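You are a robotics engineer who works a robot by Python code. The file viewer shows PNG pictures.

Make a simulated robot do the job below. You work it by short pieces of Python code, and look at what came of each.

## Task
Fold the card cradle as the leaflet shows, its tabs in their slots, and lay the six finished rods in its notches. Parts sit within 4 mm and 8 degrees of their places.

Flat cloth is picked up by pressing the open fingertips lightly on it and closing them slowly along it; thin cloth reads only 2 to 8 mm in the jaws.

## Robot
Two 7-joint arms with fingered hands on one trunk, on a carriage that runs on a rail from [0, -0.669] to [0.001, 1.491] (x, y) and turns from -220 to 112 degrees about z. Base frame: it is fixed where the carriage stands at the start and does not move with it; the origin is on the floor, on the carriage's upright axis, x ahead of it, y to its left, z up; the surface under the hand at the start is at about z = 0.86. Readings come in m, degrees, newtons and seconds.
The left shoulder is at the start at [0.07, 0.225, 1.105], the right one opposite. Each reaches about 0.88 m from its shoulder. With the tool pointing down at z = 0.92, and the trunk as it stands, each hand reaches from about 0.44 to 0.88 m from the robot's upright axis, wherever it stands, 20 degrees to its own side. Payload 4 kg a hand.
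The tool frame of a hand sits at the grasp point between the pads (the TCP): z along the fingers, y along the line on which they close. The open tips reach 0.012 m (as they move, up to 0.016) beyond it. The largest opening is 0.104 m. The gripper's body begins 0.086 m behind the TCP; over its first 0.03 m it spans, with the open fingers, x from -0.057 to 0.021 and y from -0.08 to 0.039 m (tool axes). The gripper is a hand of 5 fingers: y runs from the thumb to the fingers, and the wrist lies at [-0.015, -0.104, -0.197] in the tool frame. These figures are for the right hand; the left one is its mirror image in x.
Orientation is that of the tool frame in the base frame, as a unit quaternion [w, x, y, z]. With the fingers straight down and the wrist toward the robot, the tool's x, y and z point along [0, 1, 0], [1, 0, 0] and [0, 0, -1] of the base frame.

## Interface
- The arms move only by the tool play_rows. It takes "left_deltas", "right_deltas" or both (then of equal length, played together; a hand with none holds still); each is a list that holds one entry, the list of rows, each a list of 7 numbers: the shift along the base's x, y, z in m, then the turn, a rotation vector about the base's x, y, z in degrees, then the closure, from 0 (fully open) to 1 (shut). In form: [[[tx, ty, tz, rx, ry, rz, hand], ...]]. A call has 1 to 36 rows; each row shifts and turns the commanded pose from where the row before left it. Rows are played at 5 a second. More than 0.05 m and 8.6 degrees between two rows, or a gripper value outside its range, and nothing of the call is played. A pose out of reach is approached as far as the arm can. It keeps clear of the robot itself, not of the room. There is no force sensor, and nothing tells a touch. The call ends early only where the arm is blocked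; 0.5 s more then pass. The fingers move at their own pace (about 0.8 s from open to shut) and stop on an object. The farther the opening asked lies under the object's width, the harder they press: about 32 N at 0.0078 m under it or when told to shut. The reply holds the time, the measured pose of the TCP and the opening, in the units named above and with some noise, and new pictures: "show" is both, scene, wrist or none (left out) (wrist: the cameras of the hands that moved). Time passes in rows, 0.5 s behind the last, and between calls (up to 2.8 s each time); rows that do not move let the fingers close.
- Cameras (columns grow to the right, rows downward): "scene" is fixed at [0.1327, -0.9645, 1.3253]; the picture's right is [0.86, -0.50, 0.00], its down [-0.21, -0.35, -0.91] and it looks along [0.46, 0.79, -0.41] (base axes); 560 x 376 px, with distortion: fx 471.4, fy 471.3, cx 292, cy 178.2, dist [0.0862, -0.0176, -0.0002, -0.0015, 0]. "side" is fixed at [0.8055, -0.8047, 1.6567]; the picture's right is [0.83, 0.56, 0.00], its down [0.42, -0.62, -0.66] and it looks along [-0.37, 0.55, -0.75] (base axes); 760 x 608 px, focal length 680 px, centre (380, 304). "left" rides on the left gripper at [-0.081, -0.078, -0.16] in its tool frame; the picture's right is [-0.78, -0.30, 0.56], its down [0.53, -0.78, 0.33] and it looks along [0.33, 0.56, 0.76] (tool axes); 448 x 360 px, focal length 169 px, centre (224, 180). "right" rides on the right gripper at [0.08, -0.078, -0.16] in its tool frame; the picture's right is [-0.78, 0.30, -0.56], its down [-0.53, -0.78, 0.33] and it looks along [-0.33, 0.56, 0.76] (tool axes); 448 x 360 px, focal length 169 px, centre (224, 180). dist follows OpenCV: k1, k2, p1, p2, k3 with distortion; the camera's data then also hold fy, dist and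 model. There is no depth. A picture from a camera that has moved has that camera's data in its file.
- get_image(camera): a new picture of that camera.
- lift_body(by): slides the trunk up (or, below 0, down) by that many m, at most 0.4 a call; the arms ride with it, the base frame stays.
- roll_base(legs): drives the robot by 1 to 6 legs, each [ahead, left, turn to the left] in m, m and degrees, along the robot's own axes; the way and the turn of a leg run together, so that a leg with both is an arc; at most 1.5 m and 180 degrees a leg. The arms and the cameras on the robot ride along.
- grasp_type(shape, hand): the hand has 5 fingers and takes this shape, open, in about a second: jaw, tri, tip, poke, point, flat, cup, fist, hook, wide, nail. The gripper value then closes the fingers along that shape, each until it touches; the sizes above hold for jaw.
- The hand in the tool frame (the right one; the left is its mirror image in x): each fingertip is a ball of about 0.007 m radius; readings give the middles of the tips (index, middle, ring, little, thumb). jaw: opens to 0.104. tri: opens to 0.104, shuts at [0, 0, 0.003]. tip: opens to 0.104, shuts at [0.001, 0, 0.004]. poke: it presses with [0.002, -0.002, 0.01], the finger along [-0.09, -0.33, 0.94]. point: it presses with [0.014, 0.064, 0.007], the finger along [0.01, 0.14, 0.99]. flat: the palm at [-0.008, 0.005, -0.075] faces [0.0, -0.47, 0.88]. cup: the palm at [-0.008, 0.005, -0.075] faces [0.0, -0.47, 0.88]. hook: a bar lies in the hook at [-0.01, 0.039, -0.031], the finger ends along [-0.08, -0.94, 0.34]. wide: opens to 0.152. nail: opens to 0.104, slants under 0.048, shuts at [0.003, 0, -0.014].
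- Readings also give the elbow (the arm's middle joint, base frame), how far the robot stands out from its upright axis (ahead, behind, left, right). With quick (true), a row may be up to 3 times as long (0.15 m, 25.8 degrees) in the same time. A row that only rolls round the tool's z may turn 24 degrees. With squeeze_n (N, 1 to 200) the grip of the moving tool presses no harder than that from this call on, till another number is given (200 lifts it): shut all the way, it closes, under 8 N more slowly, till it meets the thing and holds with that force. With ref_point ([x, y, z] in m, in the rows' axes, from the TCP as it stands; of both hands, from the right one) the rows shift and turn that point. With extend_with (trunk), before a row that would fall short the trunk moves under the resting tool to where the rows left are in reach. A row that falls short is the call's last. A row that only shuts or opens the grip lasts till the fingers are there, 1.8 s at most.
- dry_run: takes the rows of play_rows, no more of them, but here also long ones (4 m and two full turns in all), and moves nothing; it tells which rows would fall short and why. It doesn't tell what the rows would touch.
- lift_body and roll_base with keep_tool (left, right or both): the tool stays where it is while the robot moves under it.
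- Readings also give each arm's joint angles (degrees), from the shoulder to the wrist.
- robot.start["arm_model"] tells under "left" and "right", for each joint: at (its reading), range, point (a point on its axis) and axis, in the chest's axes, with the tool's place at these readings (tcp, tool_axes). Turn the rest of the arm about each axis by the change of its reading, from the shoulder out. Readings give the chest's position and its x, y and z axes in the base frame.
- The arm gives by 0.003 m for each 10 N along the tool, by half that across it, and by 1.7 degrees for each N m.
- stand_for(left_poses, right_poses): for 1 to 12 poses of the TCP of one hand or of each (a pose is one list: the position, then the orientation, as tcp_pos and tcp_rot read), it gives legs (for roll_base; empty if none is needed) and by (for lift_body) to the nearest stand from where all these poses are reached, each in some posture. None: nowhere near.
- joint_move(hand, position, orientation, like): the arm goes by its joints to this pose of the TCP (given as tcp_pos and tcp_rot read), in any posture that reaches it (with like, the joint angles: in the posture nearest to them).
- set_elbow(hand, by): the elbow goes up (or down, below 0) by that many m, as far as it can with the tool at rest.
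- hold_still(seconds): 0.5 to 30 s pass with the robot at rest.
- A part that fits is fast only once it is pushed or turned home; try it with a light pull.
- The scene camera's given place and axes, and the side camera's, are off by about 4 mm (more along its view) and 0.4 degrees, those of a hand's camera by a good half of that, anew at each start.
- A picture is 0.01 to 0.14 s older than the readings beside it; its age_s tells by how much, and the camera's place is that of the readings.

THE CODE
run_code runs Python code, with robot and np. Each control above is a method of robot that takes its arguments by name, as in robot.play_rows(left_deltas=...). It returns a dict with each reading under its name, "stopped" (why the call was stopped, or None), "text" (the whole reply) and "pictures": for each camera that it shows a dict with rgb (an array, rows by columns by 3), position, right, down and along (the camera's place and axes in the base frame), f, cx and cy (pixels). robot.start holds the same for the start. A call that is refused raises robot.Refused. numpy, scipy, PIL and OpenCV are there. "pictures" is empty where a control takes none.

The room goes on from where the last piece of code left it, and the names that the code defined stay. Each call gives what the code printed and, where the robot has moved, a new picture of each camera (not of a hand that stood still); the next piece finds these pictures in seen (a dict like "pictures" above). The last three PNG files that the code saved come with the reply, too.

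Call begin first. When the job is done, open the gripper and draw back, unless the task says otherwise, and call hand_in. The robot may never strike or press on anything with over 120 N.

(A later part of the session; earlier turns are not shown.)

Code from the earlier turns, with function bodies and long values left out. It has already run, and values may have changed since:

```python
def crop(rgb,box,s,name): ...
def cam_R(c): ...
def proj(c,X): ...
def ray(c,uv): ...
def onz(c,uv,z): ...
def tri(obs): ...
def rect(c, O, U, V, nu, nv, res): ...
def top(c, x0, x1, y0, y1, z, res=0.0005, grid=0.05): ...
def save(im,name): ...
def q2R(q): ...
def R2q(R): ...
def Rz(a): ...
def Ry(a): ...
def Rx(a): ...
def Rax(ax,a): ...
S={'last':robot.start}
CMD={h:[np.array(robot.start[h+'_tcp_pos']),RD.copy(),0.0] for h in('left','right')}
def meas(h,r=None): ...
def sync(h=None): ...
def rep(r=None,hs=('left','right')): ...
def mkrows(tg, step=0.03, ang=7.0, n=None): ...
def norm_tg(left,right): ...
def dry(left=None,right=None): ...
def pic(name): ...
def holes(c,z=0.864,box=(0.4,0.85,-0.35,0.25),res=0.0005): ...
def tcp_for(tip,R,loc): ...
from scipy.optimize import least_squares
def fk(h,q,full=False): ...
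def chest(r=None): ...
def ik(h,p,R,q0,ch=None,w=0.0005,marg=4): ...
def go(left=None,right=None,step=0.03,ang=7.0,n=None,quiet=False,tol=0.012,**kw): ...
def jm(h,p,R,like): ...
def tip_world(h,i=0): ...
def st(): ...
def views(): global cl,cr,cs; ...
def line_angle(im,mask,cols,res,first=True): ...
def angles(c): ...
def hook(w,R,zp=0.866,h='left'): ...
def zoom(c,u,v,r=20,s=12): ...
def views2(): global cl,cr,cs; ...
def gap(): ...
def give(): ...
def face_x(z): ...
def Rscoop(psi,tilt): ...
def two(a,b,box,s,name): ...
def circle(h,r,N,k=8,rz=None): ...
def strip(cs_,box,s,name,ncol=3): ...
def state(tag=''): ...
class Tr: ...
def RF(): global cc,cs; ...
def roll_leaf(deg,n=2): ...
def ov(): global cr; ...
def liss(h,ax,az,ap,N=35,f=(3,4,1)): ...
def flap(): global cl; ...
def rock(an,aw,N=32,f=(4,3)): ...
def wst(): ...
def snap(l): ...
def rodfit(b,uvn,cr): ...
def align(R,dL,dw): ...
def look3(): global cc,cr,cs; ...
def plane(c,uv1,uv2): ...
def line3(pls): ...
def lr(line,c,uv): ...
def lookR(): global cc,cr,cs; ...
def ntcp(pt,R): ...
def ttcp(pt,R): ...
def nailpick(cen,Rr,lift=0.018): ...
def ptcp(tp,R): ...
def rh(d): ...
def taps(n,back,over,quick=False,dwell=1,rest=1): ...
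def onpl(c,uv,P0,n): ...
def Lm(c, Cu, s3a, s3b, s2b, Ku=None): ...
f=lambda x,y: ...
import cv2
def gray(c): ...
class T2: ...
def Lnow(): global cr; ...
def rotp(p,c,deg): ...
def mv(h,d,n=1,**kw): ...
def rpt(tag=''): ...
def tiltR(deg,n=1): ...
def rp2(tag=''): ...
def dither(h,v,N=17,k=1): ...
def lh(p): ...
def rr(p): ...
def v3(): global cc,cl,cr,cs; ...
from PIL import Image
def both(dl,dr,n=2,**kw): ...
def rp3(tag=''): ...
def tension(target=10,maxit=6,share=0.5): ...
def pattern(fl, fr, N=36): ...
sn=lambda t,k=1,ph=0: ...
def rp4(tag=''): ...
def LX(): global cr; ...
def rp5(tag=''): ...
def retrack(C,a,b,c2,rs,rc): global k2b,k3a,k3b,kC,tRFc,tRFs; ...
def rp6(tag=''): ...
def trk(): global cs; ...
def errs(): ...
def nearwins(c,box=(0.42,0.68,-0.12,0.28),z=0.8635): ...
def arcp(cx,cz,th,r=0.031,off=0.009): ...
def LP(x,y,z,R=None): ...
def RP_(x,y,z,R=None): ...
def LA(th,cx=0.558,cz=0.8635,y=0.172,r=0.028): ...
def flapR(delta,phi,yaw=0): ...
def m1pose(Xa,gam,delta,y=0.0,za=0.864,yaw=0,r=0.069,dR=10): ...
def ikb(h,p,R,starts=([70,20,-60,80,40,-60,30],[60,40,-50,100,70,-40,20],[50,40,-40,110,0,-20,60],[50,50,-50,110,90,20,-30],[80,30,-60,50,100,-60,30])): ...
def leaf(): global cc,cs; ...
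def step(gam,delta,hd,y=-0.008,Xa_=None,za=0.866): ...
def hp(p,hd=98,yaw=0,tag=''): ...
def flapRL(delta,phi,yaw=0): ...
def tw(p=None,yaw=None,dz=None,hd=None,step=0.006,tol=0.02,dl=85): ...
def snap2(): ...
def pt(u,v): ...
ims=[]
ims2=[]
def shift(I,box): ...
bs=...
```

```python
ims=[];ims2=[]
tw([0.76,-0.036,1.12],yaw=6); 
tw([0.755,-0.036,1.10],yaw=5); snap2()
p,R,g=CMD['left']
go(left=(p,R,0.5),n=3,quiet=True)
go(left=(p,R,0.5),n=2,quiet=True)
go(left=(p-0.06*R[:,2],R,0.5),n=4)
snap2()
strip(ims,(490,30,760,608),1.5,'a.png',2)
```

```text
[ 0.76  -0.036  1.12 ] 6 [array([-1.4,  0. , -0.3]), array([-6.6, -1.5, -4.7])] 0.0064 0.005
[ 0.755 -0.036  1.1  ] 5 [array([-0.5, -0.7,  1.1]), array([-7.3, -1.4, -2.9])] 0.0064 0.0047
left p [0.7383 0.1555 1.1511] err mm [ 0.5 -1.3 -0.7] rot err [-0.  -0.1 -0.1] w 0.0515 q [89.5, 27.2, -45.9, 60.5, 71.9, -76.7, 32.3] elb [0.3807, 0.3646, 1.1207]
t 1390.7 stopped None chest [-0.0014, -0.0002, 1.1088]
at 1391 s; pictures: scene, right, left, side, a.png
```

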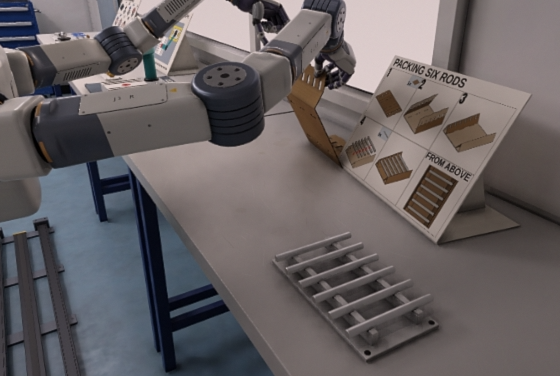

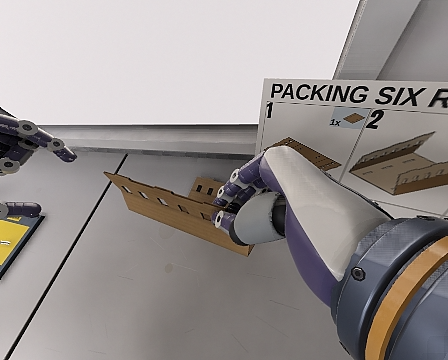

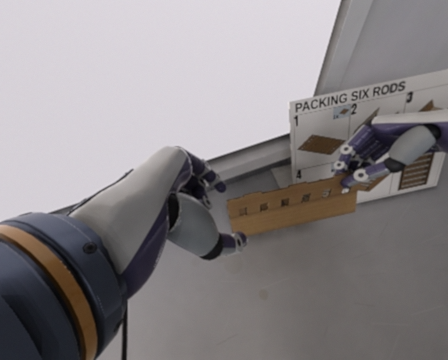

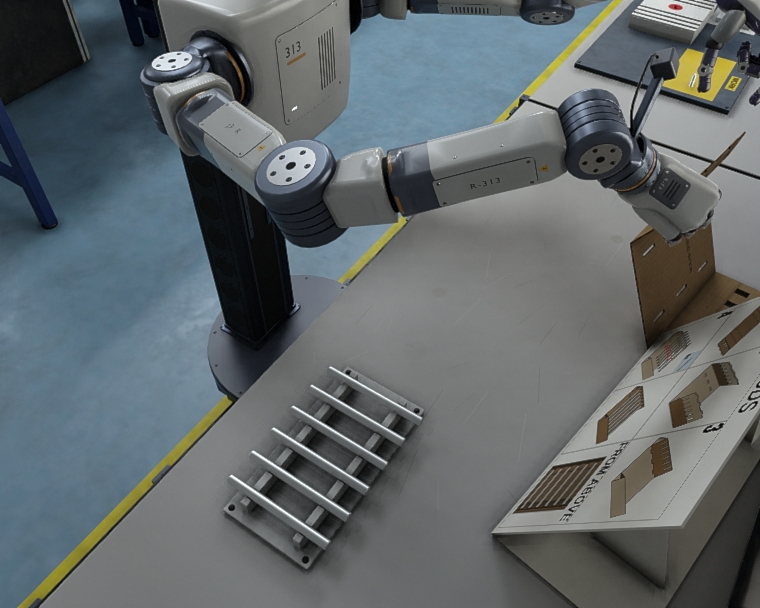

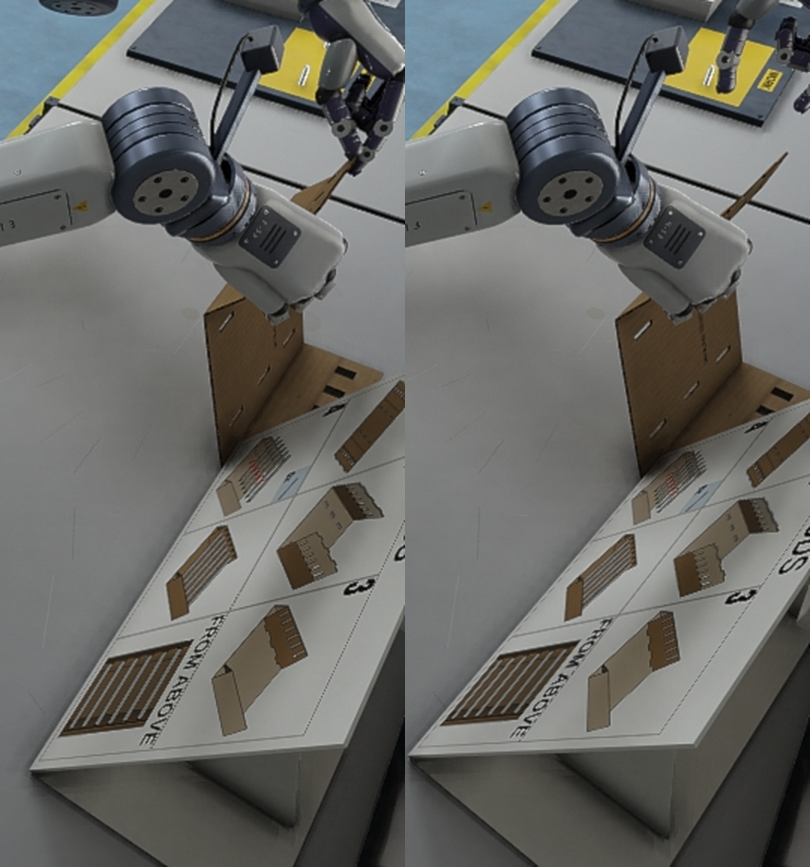

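```python
cs_=seen['side']
K=onz(cs_,(645,346),0.866); print(K, onz(cs_,(492,531),0.865), errs())
def fp(K,yaw,gam,dl,r=0.069,y=0.033):
    g=np.radians(gam); d=np.radians(dl)
    return np.array(K)+Rz(yaw)@np.array([-0.181*np.cos(g)-r*np.cos(d),y,0.181*np.sin(g)+r*np.sin(d)])
print(fp(K,-7,70,115),meas('right')[0])
ims=[];ims2=[]
K0=np.array([K[0],K[1],0.864])
for gam,dl in [(65,108),(58,100),(52,92)]:
    go(right=(fp(K0,-5,gam,dl)+np.array([0.003,0,0.002]),flapR(dl-8,45,2)[0],1.0),step=0.008,ang=3,tol=0.02); snap2()
strip(ims,(490,130,760,608),1.7,'a.png',3)
strip(ims2,(230,30,560,260),1.6,'b.png',3)
```

```text
[ 0.78614365 -0.0767186   0.866     ] [ 0.73015171 -0.45154552  0.865     ] [array([ 0.5, -1.3, -0.7]), array([-7.1,  0.4, -3.3])]
[ 0.75766443 -0.03997397  1.0986196 ] [ 0.7479 -0.0356  1.0967]
right p [ 0.7307 -0.0404  1.0913] err mm [-6.4 -1.4 -4.4] rot err [-0.4 -0.2 -9.3] w 0.0019 q [96.0, 25.7, -76.6, 64.6, 89.9, -58.4, 65.3] elb [0.3822, -0.3576, 1.1467]
t 1394.2 stopped None chest [-0.0014, -0.0003, 1.1088]
right p [ 0.7008 -0.0371  1.0832] err mm [-7.6 -0.6 -4.2] rot err [ 0.9 -0.2 -8.9] w 0.0017 q [93.9, 33.1, -78.0, 81.2, 79.8, -50.7, 74.9] elb [0.3645, -0.396, 1.1341]
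t 1395.7 stopped None chest [-0.0015, -0.0003, 1.1088]
right p [ 0.6761 -0.0355  1.072 ] err mm [-7.3 -1.2 -5.6] rot err [ 2.   0.1 -8.9] w 0.0027 q [91.3, 38.2, -78.8, 93.6, 65.8, -45.3, 85.4] elb [0.346, -0.4227, 1.1196]
t 1397.3 stopped None chest [-0.0013, -0.0001, 1.1088]
at 1397 s; pictures: scene, right, side, a.png, b.png
```

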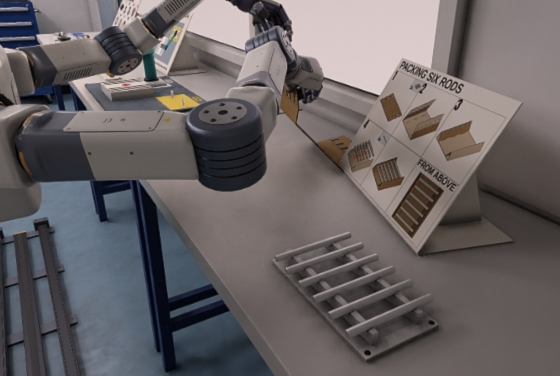

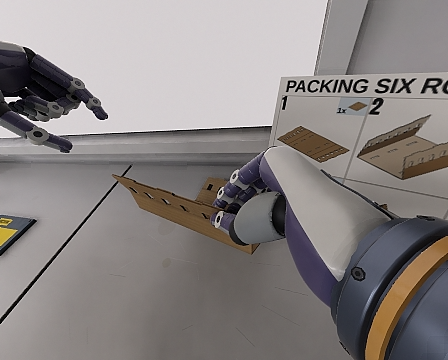

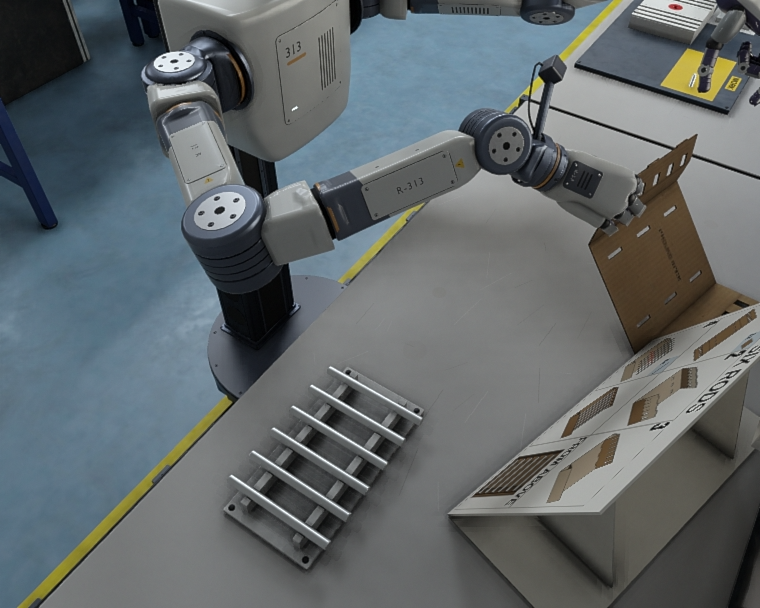

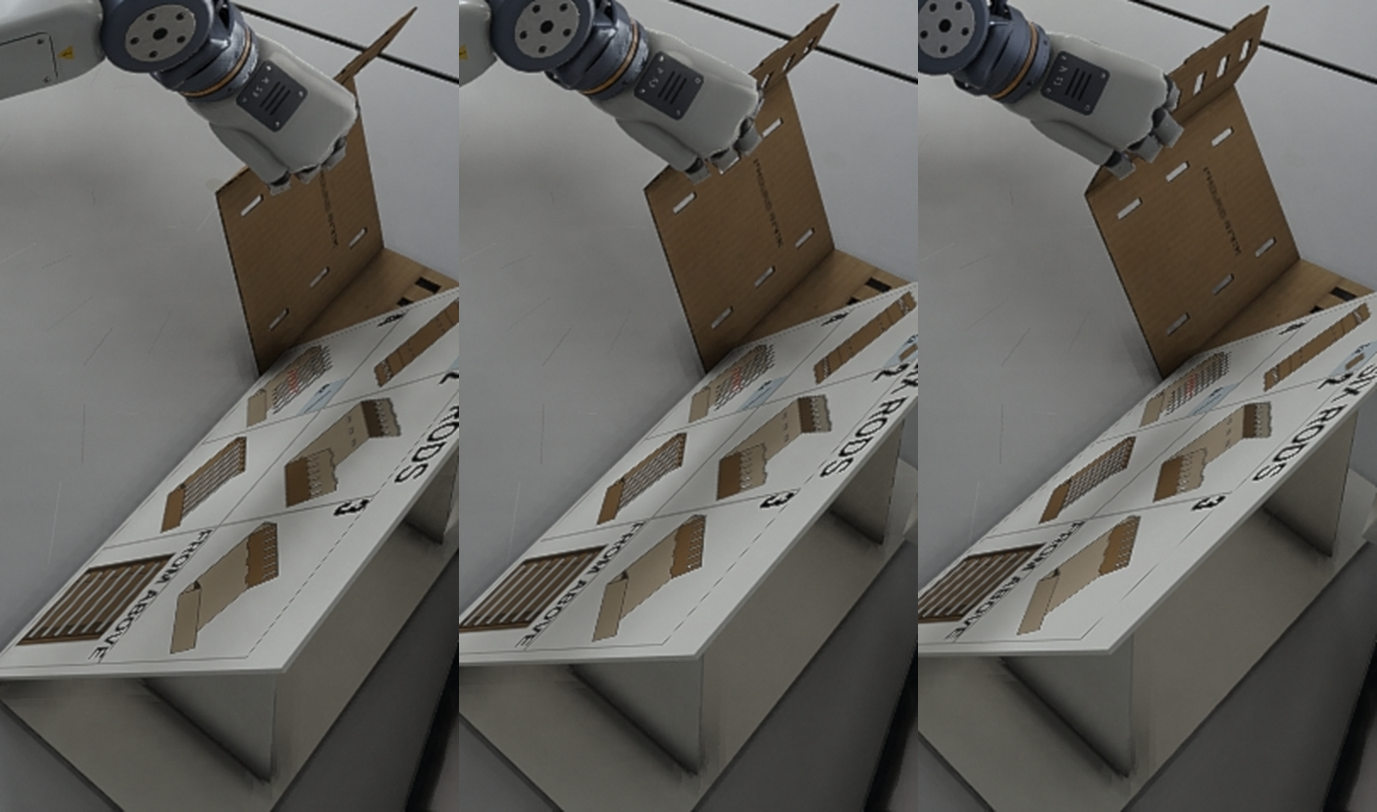

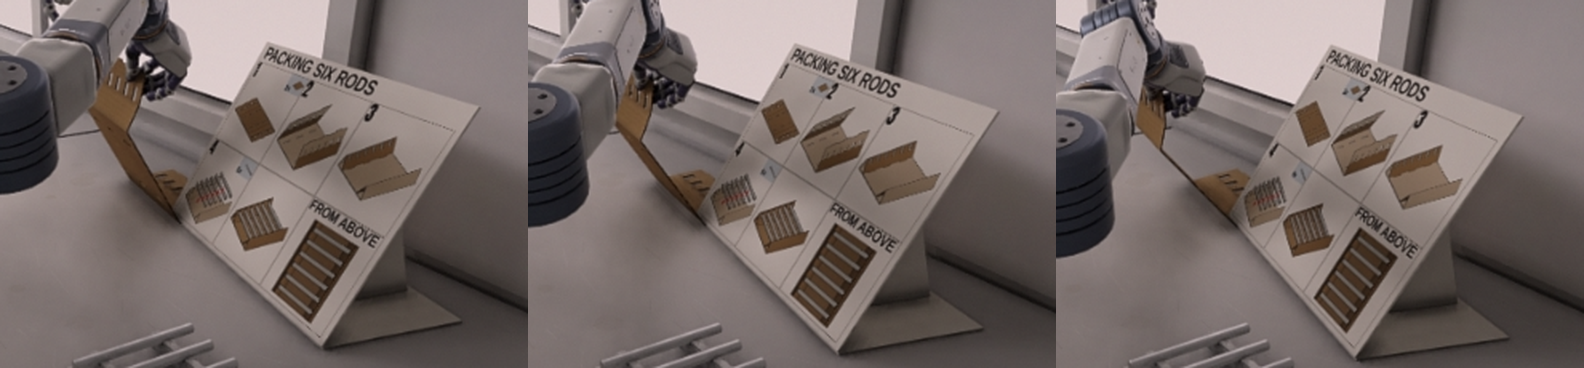

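```python
sync('right'); CMD['right'][2]=1.0
print(CMD['right'])
p,R,g=CMD['right']
K=onz(seen['side'],(634,354),0.866); print(K)
# turn hand about vertical through K by +16 deg
wp=[]
for a in np.linspace(0,18,10)[1:]:
    wp.append((K+Rz(a)@(p-K)+np.array([0,0.02*a/18,0]),Rz(a)@R,1.0))
go(right=wp,tol=0.02)
ims=[];ims2=[];snap2()
```

```text
[array([ 0.6761, -0.0355,  1.072 ]), array([[ 0.0114966 ,  0.98728649,  0.15853458],
       [ 0.6856969 , -0.12318014,  0.71738861],
       [ 0.72779639,  0.10045914, -0.67839544]]), 1.0]
[ 0.77790346 -0.10000906  0.866     ]
right p [ 0.6619 -0.0511  1.0731] err mm [ 0.8 -1.   1.1] rot err [ 0.3 -0.1 -0.2] w 0.0014 q [87.6, 39.7, -73.2, 85.4, 96.5, -44.2, 45.6] elb [0.3397, -0.4305, 1.1039]
t 1402.7 stopped None chest [-0.0013, -0.0002, 1.1093]
at 1403 s; pictures: scene, right, side
```

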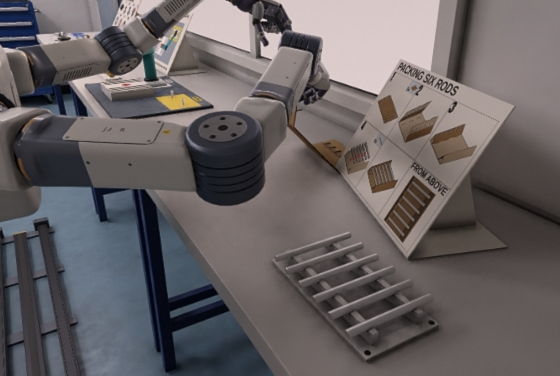

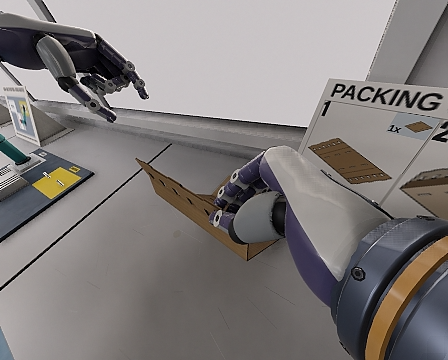

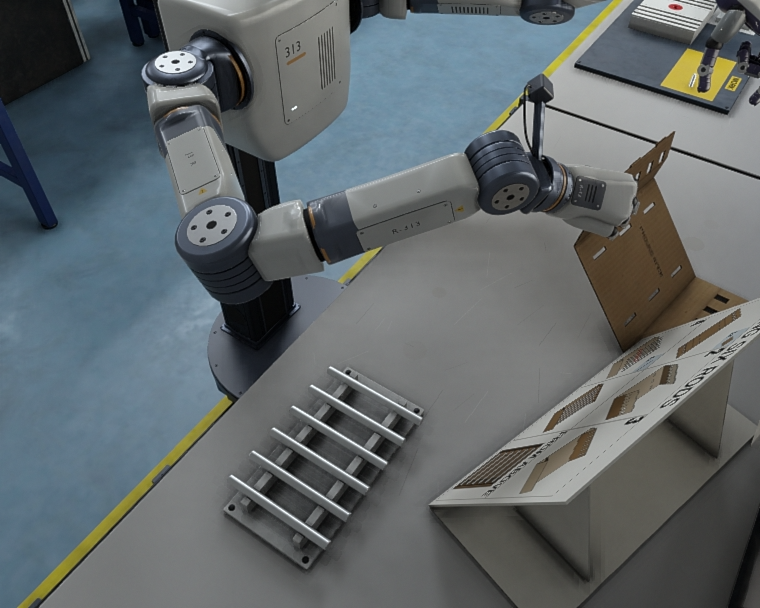

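```python
p,R,g=CMD['right']
go(right=(p,R,0.85),n=2,quiet=True); go(right=(p,R,0.55),n=3,quiet=True); go(right=(p,R,0.55),n=2,quiet=True)
go(right=(p-0.08*R[:,2],R,0.55),n=5)
print(robot.grasp_type(shape='jaw',hand='left')['stopped']); CMD['left'][2]=0.0
cs={k:pic(k) for k in ['side','scene','left','right']}
crop(cs['side']['rgb'],(530,100,760,380),4,'a.png')
crop(cs['scene']['rgb'],(230,40,400,200),6,'b.png')
```

```text
right p [ 0.6686 -0.1075  1.1269] err mm [1.8 1.1 0.6] rot err [ 0.3 -0.1  0.3] w 0.0444 q [90.4, 42.5, -67.6, 79.7, 104.2, -53.4, 37.0] elb [0.3324, -0.4414, 1.1219]
t 1412.8 stopped None chest [-0.0011, -0.0002, 1.1093]
None
at 1414 s; pictures: scene, right, left, side, a.png, b.png
```

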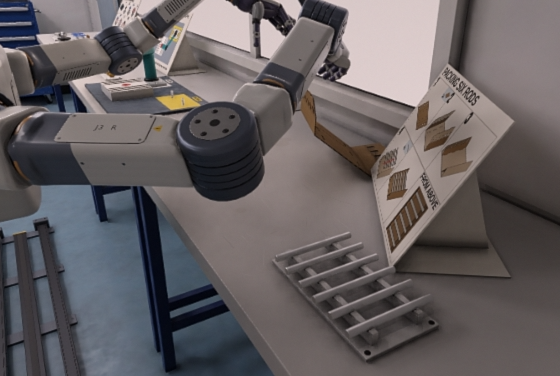

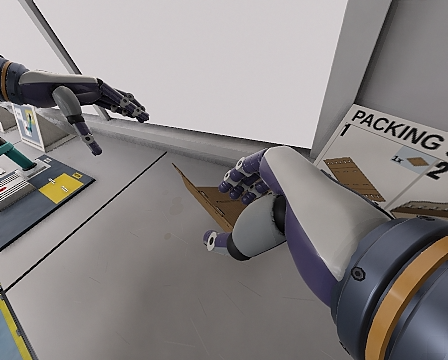

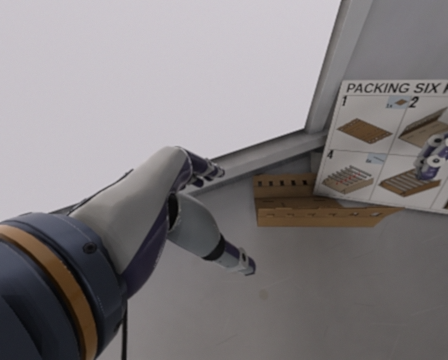

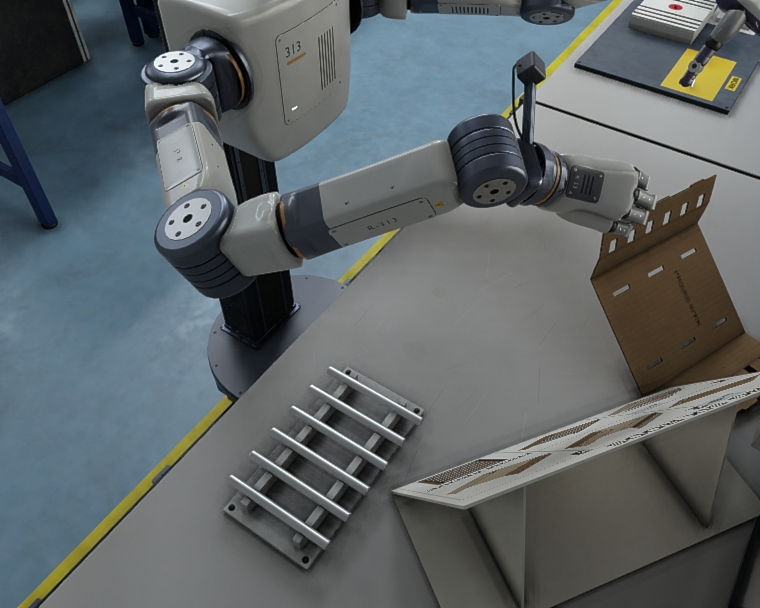

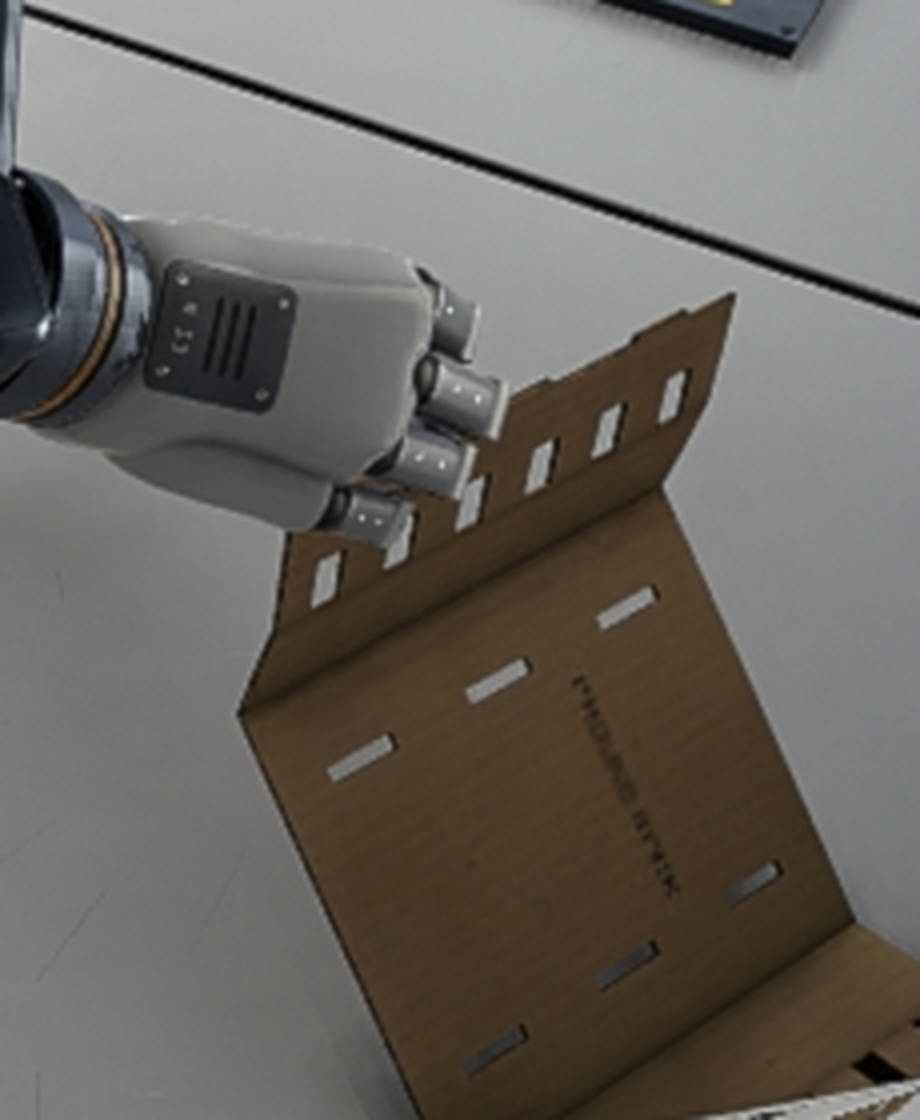

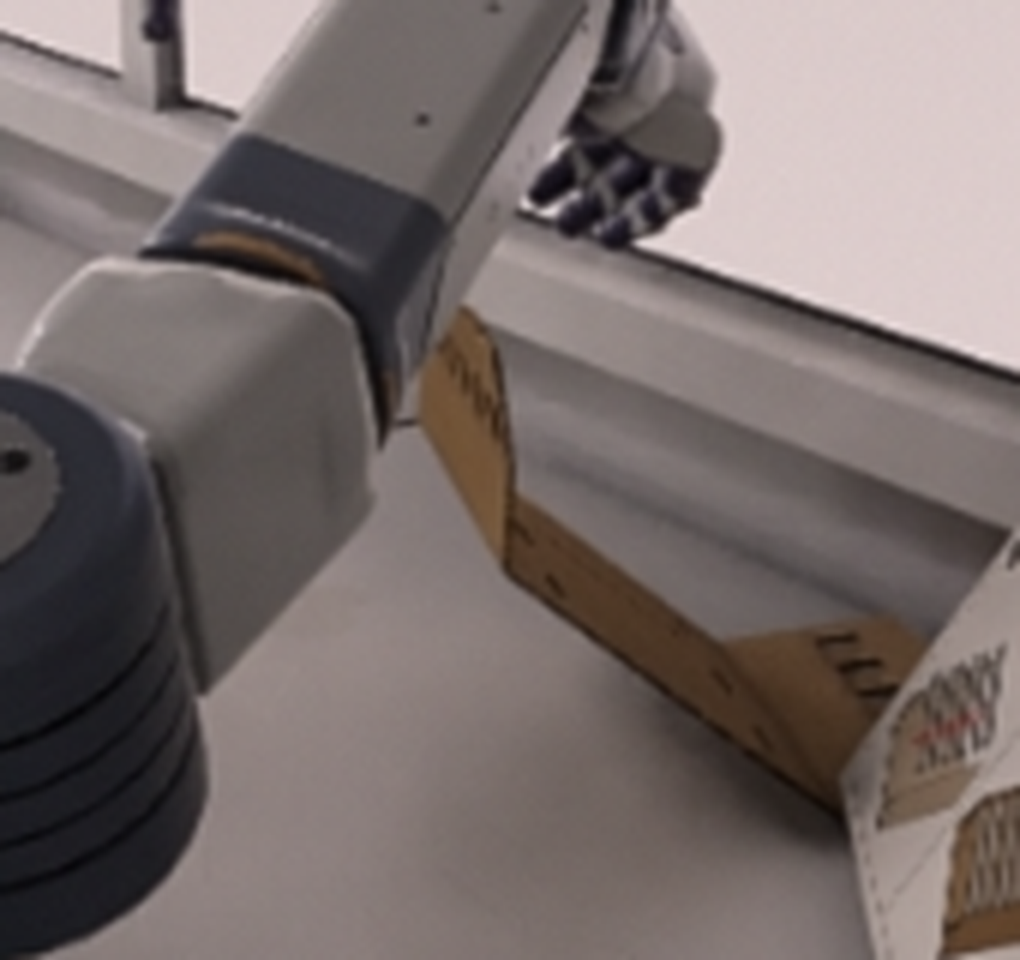

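```python
CW=0.221; LB=0.181; LW=0.041; LF=0.047
def cardpts(x):
    # x: K(3), yaw, roll, gam(base up toward near), near wall fold, near flap fold, far wall fold, far flap fold (deg)
    K=np.array(x[:3]); Rm=Rz(x[3])@Rx(x[4]); g,a1,a2,b1,b2=np.radians(x[5:10])
    dn=lambda a:np.array([-np.cos(a),0,np.sin(a)]); df=lambda a:np.array([np.cos(a),0,np.sin(a)])
    q={'K':np.zeros(3)}; q['N']=LB*dn(g); q['NW']=q['N']+LW*dn(g+a1); q['NF']=q['NW']+LF*dn(g+a1+a2)
    q['FW']=LW*df(b1-g); q['FF']=q['FW']+LF*df(b1+b2-g)
    out={}
    for k,v in q.items(): out[k+'r']=K+Rm@v; out[k+'l']=K+Rm@(v+np.array([0,CW,0]))
    return out
def fitcard(obs,x0,w=None):
    x0=np.array(x0,float); w=np.array([1,1,1,.001,.01,.001,.001,.001,.001,.001]) if w is None else np.array(w)
    def f(x):
        q=cardpts(x); return np.r_[np.concatenate([proj(c,q[k])-np.array(uv) for c,k,uv in obs]),w*(x-x0)]
    s=least_squares(f,x0); print('x',np.round(s.x[:3],4),np.round(s.x[3:],1),'res',np.round(s.fun[:-10],1)); return s.x
def drawcard(c,x,box,s):
    im=np.array(Image.fromarray(c['rgb']).crop(box).resize((int((box[2]-box[0])*s),int((box[3]-box[1])*s)),Image.LANCZOS))
    q=cardpts(x); ch=['NF','NW','N','K','FW','FF']
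    u=lambda X:tuple(int(round(v)) for v in (proj(c,X)+0.5-np.array(box[:2]))*s)
    for k in ch: cv2.line(im,u(q[k+'r']),u(q[k+'l']),(0,255,0),1)
    for a,b in zip(ch,ch[1:]):
        for sd in 'rl': cv2.line(im,u(q[a+sd]),u(q[b+sd]),(0,255,0),1)
    return im
sd,sc=cs['side'],cs['scene']
A=lambda u,v:(530+u/4-.5,100+v/4-.5); B=lambda u,v:(230+u/6-.5,40+v/6-.5)
obs=[(sd,'Nr',A(241,712)),(sc,'Nr',B(503,570)),(sd,'NWr',A(273,635)),(sc,'NWr',B(513,462)),(sc,'NFr',B(492,335)),(sd,'Nl',A(663,483)),(sd,'NFl',A(735,293)),(sc,'NFl',B(465,305)),(sd,'Kl',A(855,922)),(sc,'Kl',B(722,640)),(sc,'Kr',B(845,815)),(sc,'FFl',B(893,615))]
XC=fitcard(obs,[0.8,-0.15,0.865,-35,0,35,50,-10,35,0])
save(drawcard(sd,XC,(530,130,760,430),3.5),'a.png'); save(drawcard(sc,XC,(260,60,420,200),6),'b.png')
for k,v in cardpts(XC).items(): print(k,np.round(v,3))
print(onz(sd,(392,491),0.865))
```

```text
x [ 0.8155 -0.1653  0.8682] [-22.6  -2.1  36.7  60.8 -14.2  30.   24.8] res [ -1.2   0.3  -1.6  -0.    1.6   0.5  -0.7   0.4   0.7   0.9  -2.3   2.8
   2.6   3.1  -9.1 -12.1   0.7   1.7  -1.1   0.5   0.6   0.    0.   -0. ]
Kr [ 0.816 -0.165  0.868]
Kl [0.901 0.039 0.86 ]
Nr [ 0.683 -0.106  0.976]
Nl [0.768 0.098 0.968]
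NWr [ 0.689 -0.106  1.017]
NWl [0.774 0.097 1.009]
NFr [ 0.684 -0.103  1.064]
NFl [0.769 0.101 1.056]
FWr [ 0.853 -0.181  0.863]
FWl [0.938 0.023 0.855]
FFr [ 0.895 -0.198  0.878]
FFl [0.979 0.006 0.87 ]
[ 0.60233266 -0.47536957  0.865     ]
at 1414 s; pictures: a.png, b.png
```

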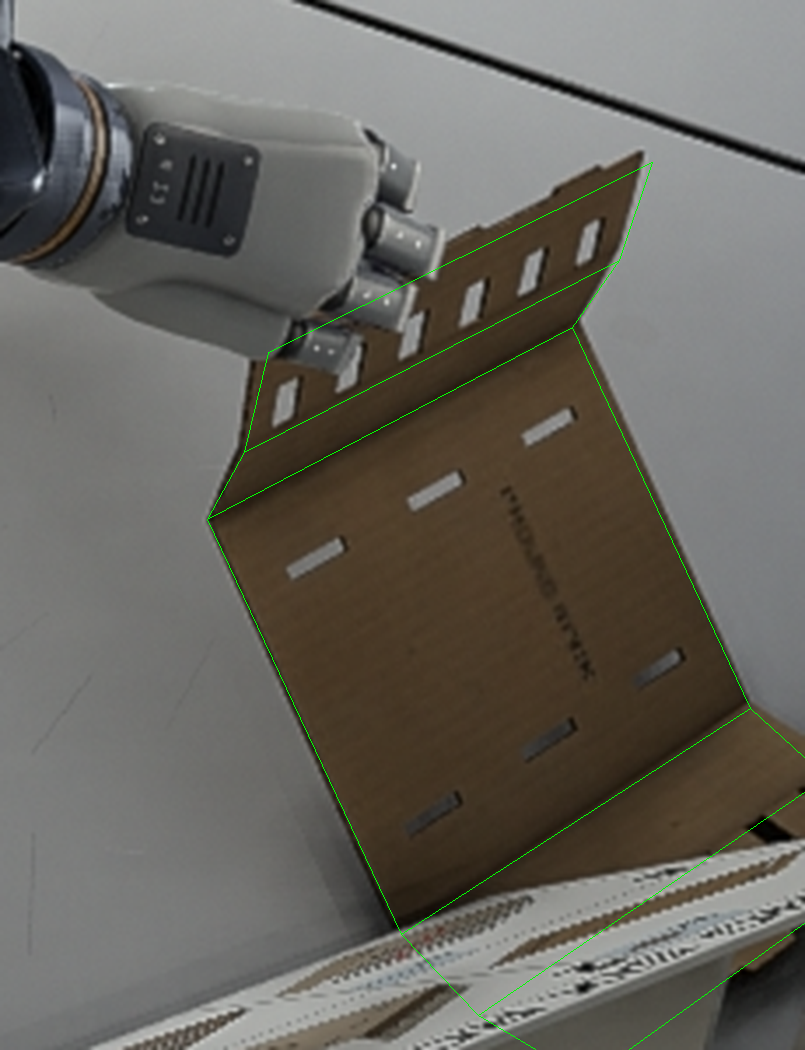

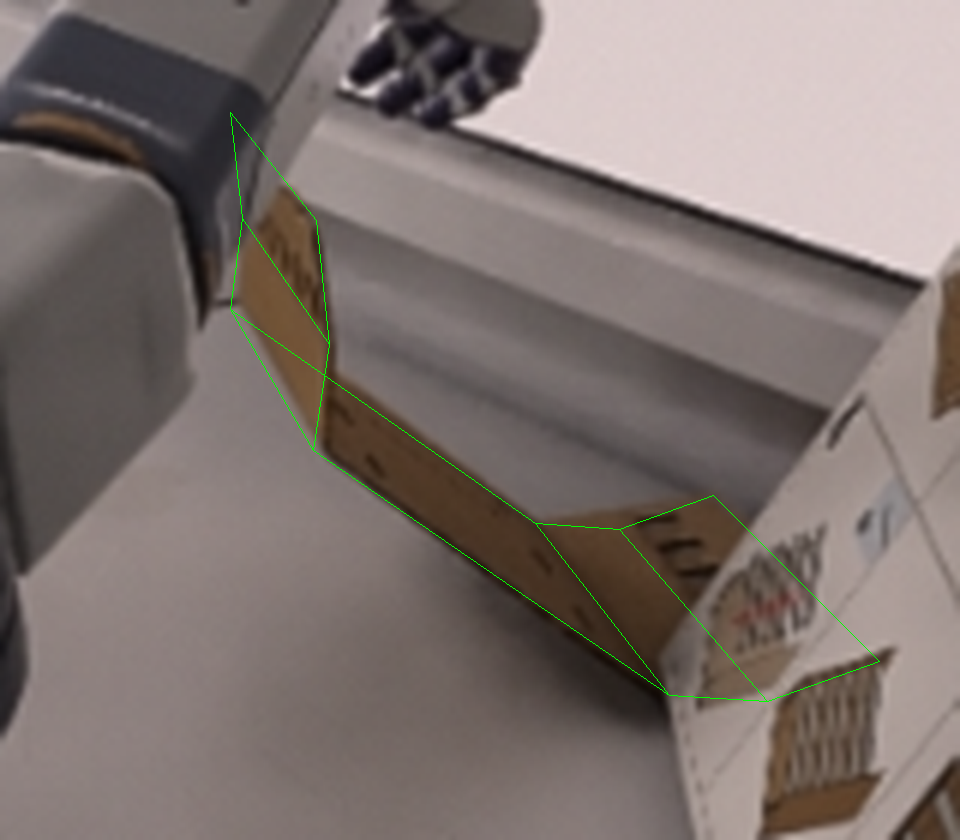

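```python
obs=[o for o in obs if not(o[0] is sc and o[1] in('NFl','FFl'))]
XC=fitcard(obs,[0.8,-0.15,0.865,-25,0,35,50,-10,35,0])
for k,v in cardpts(XC).items(): print(k,np.round(v,3))
RFp,e=tri([(sd,(392,491)),(sc,(393,266))]); print(RFp,e)
d=XC[:3]-RFp; print(np.linalg.norm(d),np.degrees(np.arctan2(-d[0],d[1])))
save(drawcard(cs['left'],XC,(230,130,448,260),6),'a.png')
crop(cs['left']['rgb'],(230,130,448,260),6,'b.png')
crop(sd['rgb'],(600,320,760,440),8,'c.png')
```

```text
x [ 0.8145 -0.1658  0.8669] [-22.6  -1.1  38.4  56.2 -15.4  35.    0. ] res [-0.8  0.7 -0.3 -0.9  0.5  0.  -0.2 -0.5 -0.3  0.2 -0.6  0.8  0.6 -0.8
  0.6  0.4 -1.3 -0.3  0.4  0.7]
Kr [ 0.815 -0.166  0.867]
Kl [0.899 0.038 0.863]
Nr [ 0.684 -0.109  0.979]
Nl [0.769 0.095 0.975]
NWr [ 0.688 -0.11   1.02 ]
NWl [0.773 0.094 1.016]
NFr [ 0.68  -0.106  1.066]
NFl [0.765 0.098 1.062]
FWr [ 0.852 -0.182  0.864]
FWl [0.937 0.022 0.86 ]
FFr [ 0.896 -0.2    0.862]
FFl [0.98  0.004 0.858]
[ 0.60527038 -0.48041293  0.87279497] [array([-0.2,  1.5]), array([-0.9, -0.7])]
0.3779078571981157 -33.62352159808595
at 1414 s; pictures: a.png, b.png, c.png
```

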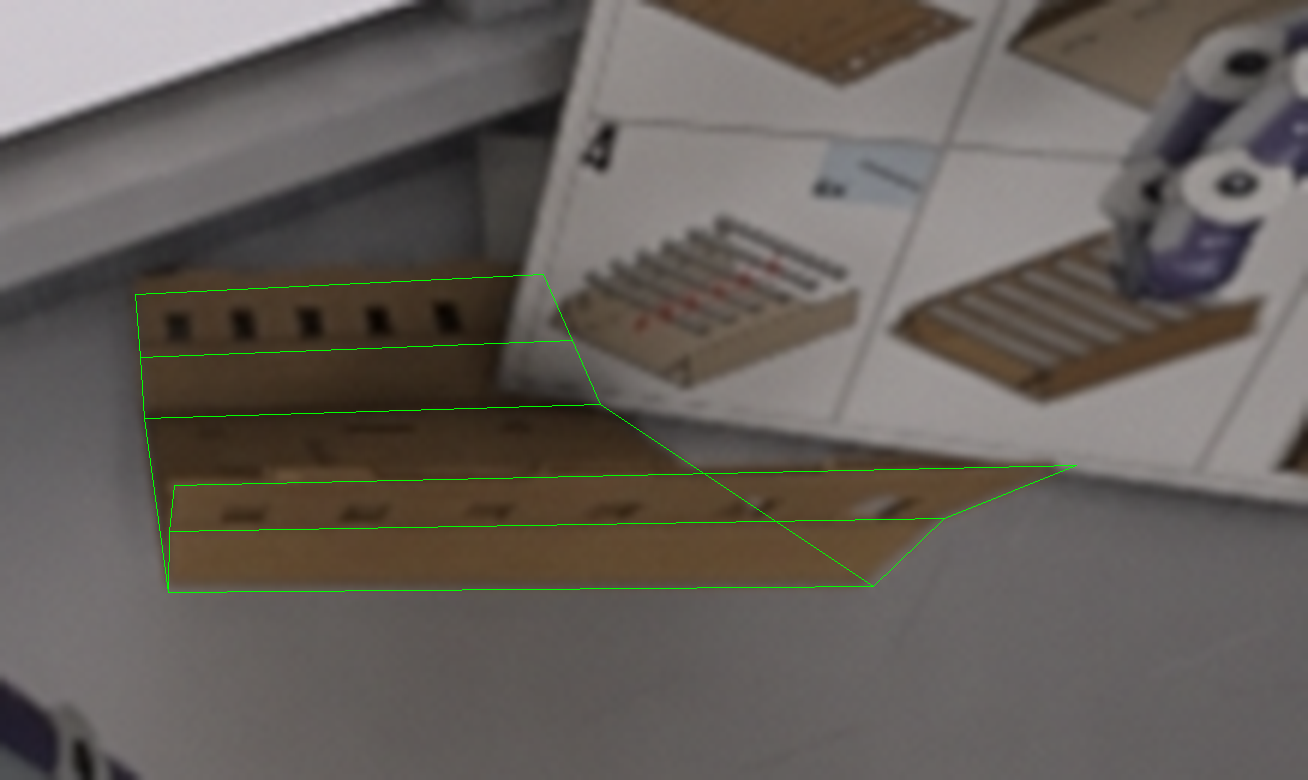

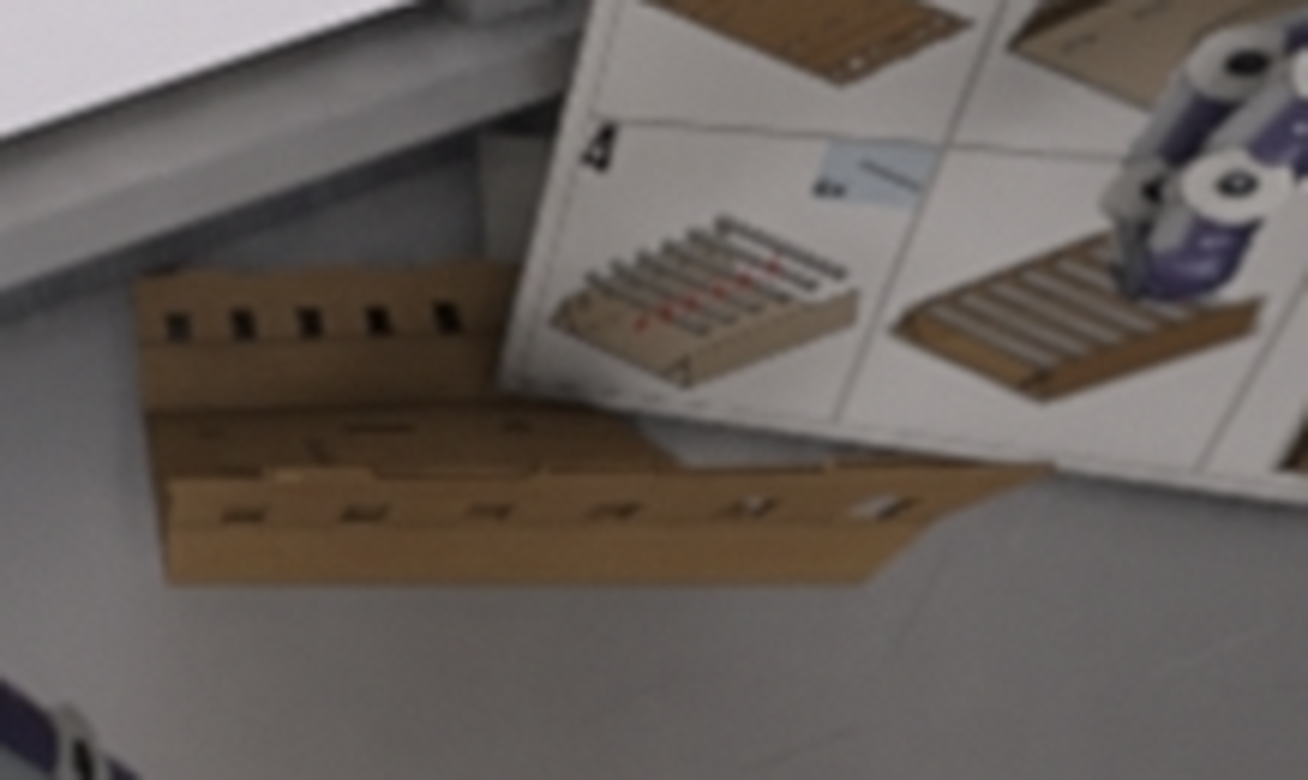

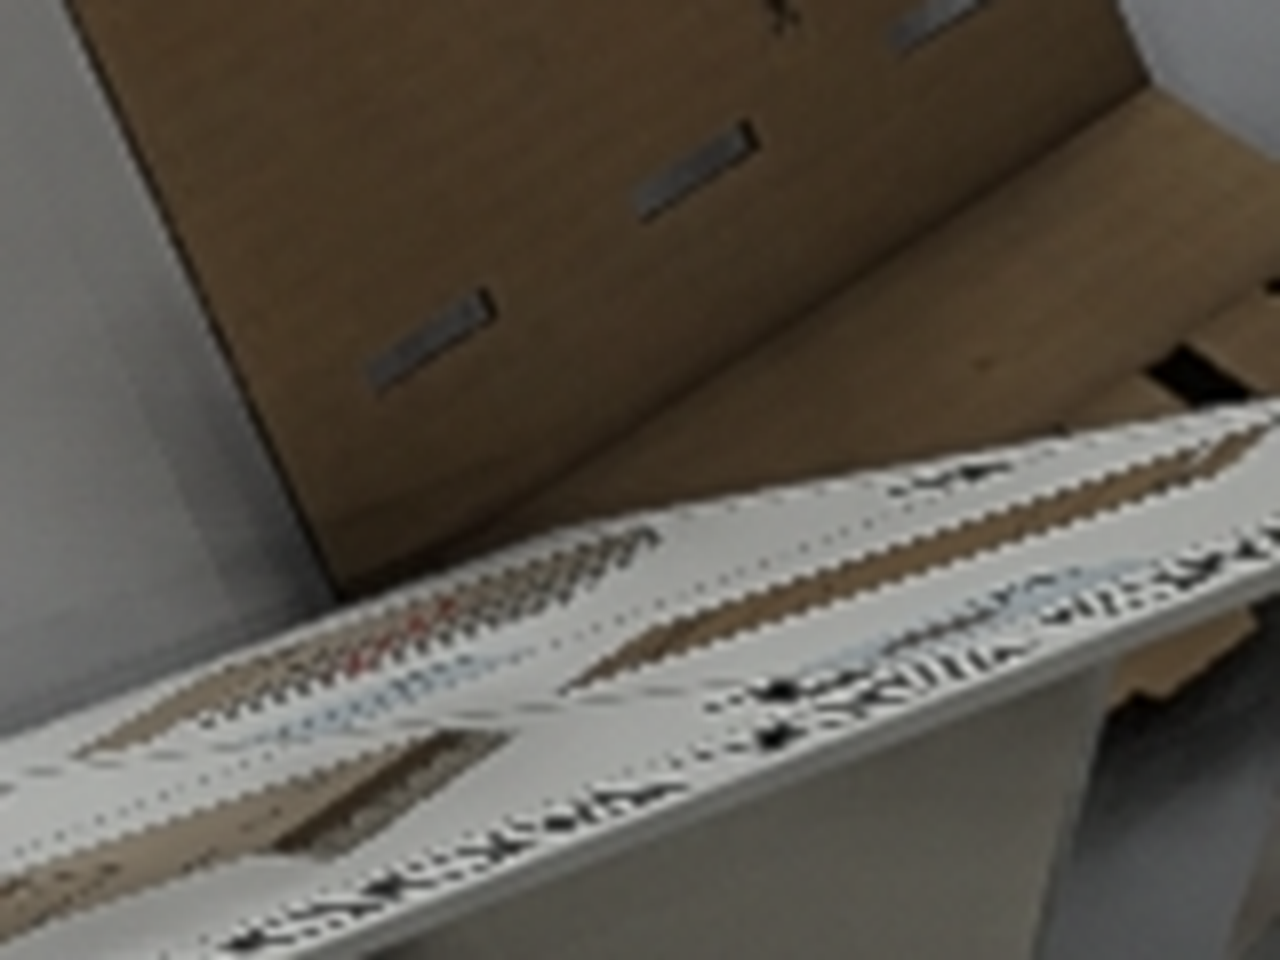

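```python
ims=[];ims2=[]
snap2()
for i in range(2):
    robot.hold_still(seconds=1.0); snap2()
bs={'RF':(385,470,430,510),'Nr':(580,262,610,292),'Kl':(725,315,757,345),'TR':(450,490,490,520)}
for k,b in bs.items(): print('side',k,[np.round(shift([ims[0],im],b),2).tolist() for im in ims[1:]])
```

```text
side RF [[-5.360000133514404, 5.46999979019165], [-6.460000038146973, 6.96999979019165]]
side Nr [[-3.119999885559082, 3.7100000381469727], [-5.300000190734863, 5.260000228881836]]
side Kl [[-3.0399999618530273, 0.5600000023841858], [-6.139999866485596, -3.3399999141693115]]
side TR [[-3.8299999237060547, 5.260000228881836], [-5.710000038146973, 8.8100004196167]]
at 1419 s; pictures: scene, side
```

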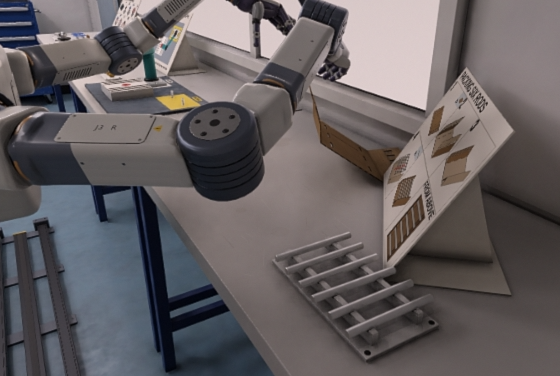

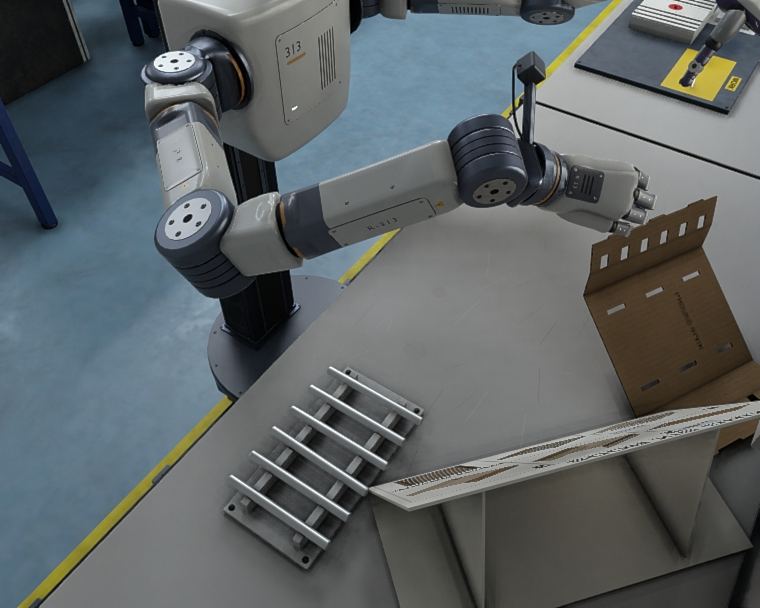

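```python
def brown(c,box):
    im=c['rgb'].astype(int); m=((im[...,0]-im[...,2])>18)&(im[...,0]>im[...,1]+6)
    mm=np.zeros_like(m); mm[box[1]:box[3],box[0]:box[2]]=m[box[1]:box[3],box[0]:box[2]]
    n,lab,st,_=cv2.connectedComponentsWithStats(cv2.morphologyEx(mm.astype(np.uint8),cv2.MORPH_CLOSE,np.ones((3,3))))
    k=1+np.argmax(st[1:,4]); v,u=np.nonzero(lab==k); return u,v
def quickpose(c):
    u,v=brown(c,(548,172,760,440))
    i=np.argmin(v-0.3*u); j=np.argmin(u)
    NFl=onz(c,(u[i],v[i]),1.062); Nr=onz(c,(u[j],v[j]),0.979)
    d=NFl-Nr; yaw=np.degrees(np.arctan2(-d[0],d[1]))
    return Nr,NFl,yaw
Nr,NFl,yw=quickpose(seen['side']); print(Nr,NFl,yw)
Rg=flapR(85,30,yw)[0]; pg=Nr+(NFl-Nr)*0.25; pg[2]=1.047
o=ik('right',pg,Rg,S['last']['right_joint angles']); print(o)
phi=30 if o[1]<2 and o[2]<2 else 45
c=pic('side'); Nr,NFl,yw=quickpose(c); print(Nr,NFl,yw)
assert 0.19<np.linalg.norm((NFl-Nr)[:2])<0.25 and -50<yw<0
Rg=flapR(85,phi,yw)[0]; pg=Nr+(NFl-Nr)*0.27; pg[2]=1.047
CMD['right'][2]=0.55
go(right=[(pg+np.array([0,0,0.07]),Rg,0.0),(pg,Rg,0.0)],step=0.04,ang=8.4,quiet=True,tol=0.03)
c1=pic('side')
go(right=(pg,Rg,1.0),n=1,quiet=True,tol=0.03)
ims=[c,c1];ims2=[]; snap2()
go(right=(pg+np.array([-0.01,0.04,0]),Rg,1.0),n=4,tol=0.03); snap2()
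go(right=(pg+np.array([-0.02,0.08,0]),Rg,1.0),n=4,tol=0.03); snap2()
strip(ims,(330,130,760,608),1.1,'a.png',3)
```

```text
[ 0.69066666 -0.13783752  0.979     ] [0.78137404 0.04650598 1.062     ] -26.19978475042022
(array([ 92.7,  31.6, -78.4,  87.4,  52.3, -70.9,  93.6]), np.float64(0.0), np.float64(0.0), array([ 0.368, -0.387,  1.127]))
[ 0.68643271 -0.15160187  0.979     ] [0.77491742 0.02709221 1.062     ] -26.343428934071042
right p [ 0.7    -0.0631  1.0499] err mm [-0.3  0.3  2.9] rot err [ 0.2 -0.   0.1] w 0.0 q [102.5, 29.7, -91.4, 89.2, 57.6, -67.0, 102.3] elb [0.3672, -0.378, 1.1692]
t 1430.4 stopped None chest [-0.0003, -0.0007, 1.106]
right p [ 0.6913 -0.0219  1.0489] err mm [1.  1.5 1.9] rot err [ 0.2 -0.   0.1] w 0.0 q [102.2, 24.7, -90.6, 88.7, 56.1, -69.9, 106.0] elb [0.3797, -0.3503, 1.1712]
t 1432.0 stopped None chest [-0.0002, -0.0005, 1.106]
at 1432 s; pictures: scene, right, side, a.png
```

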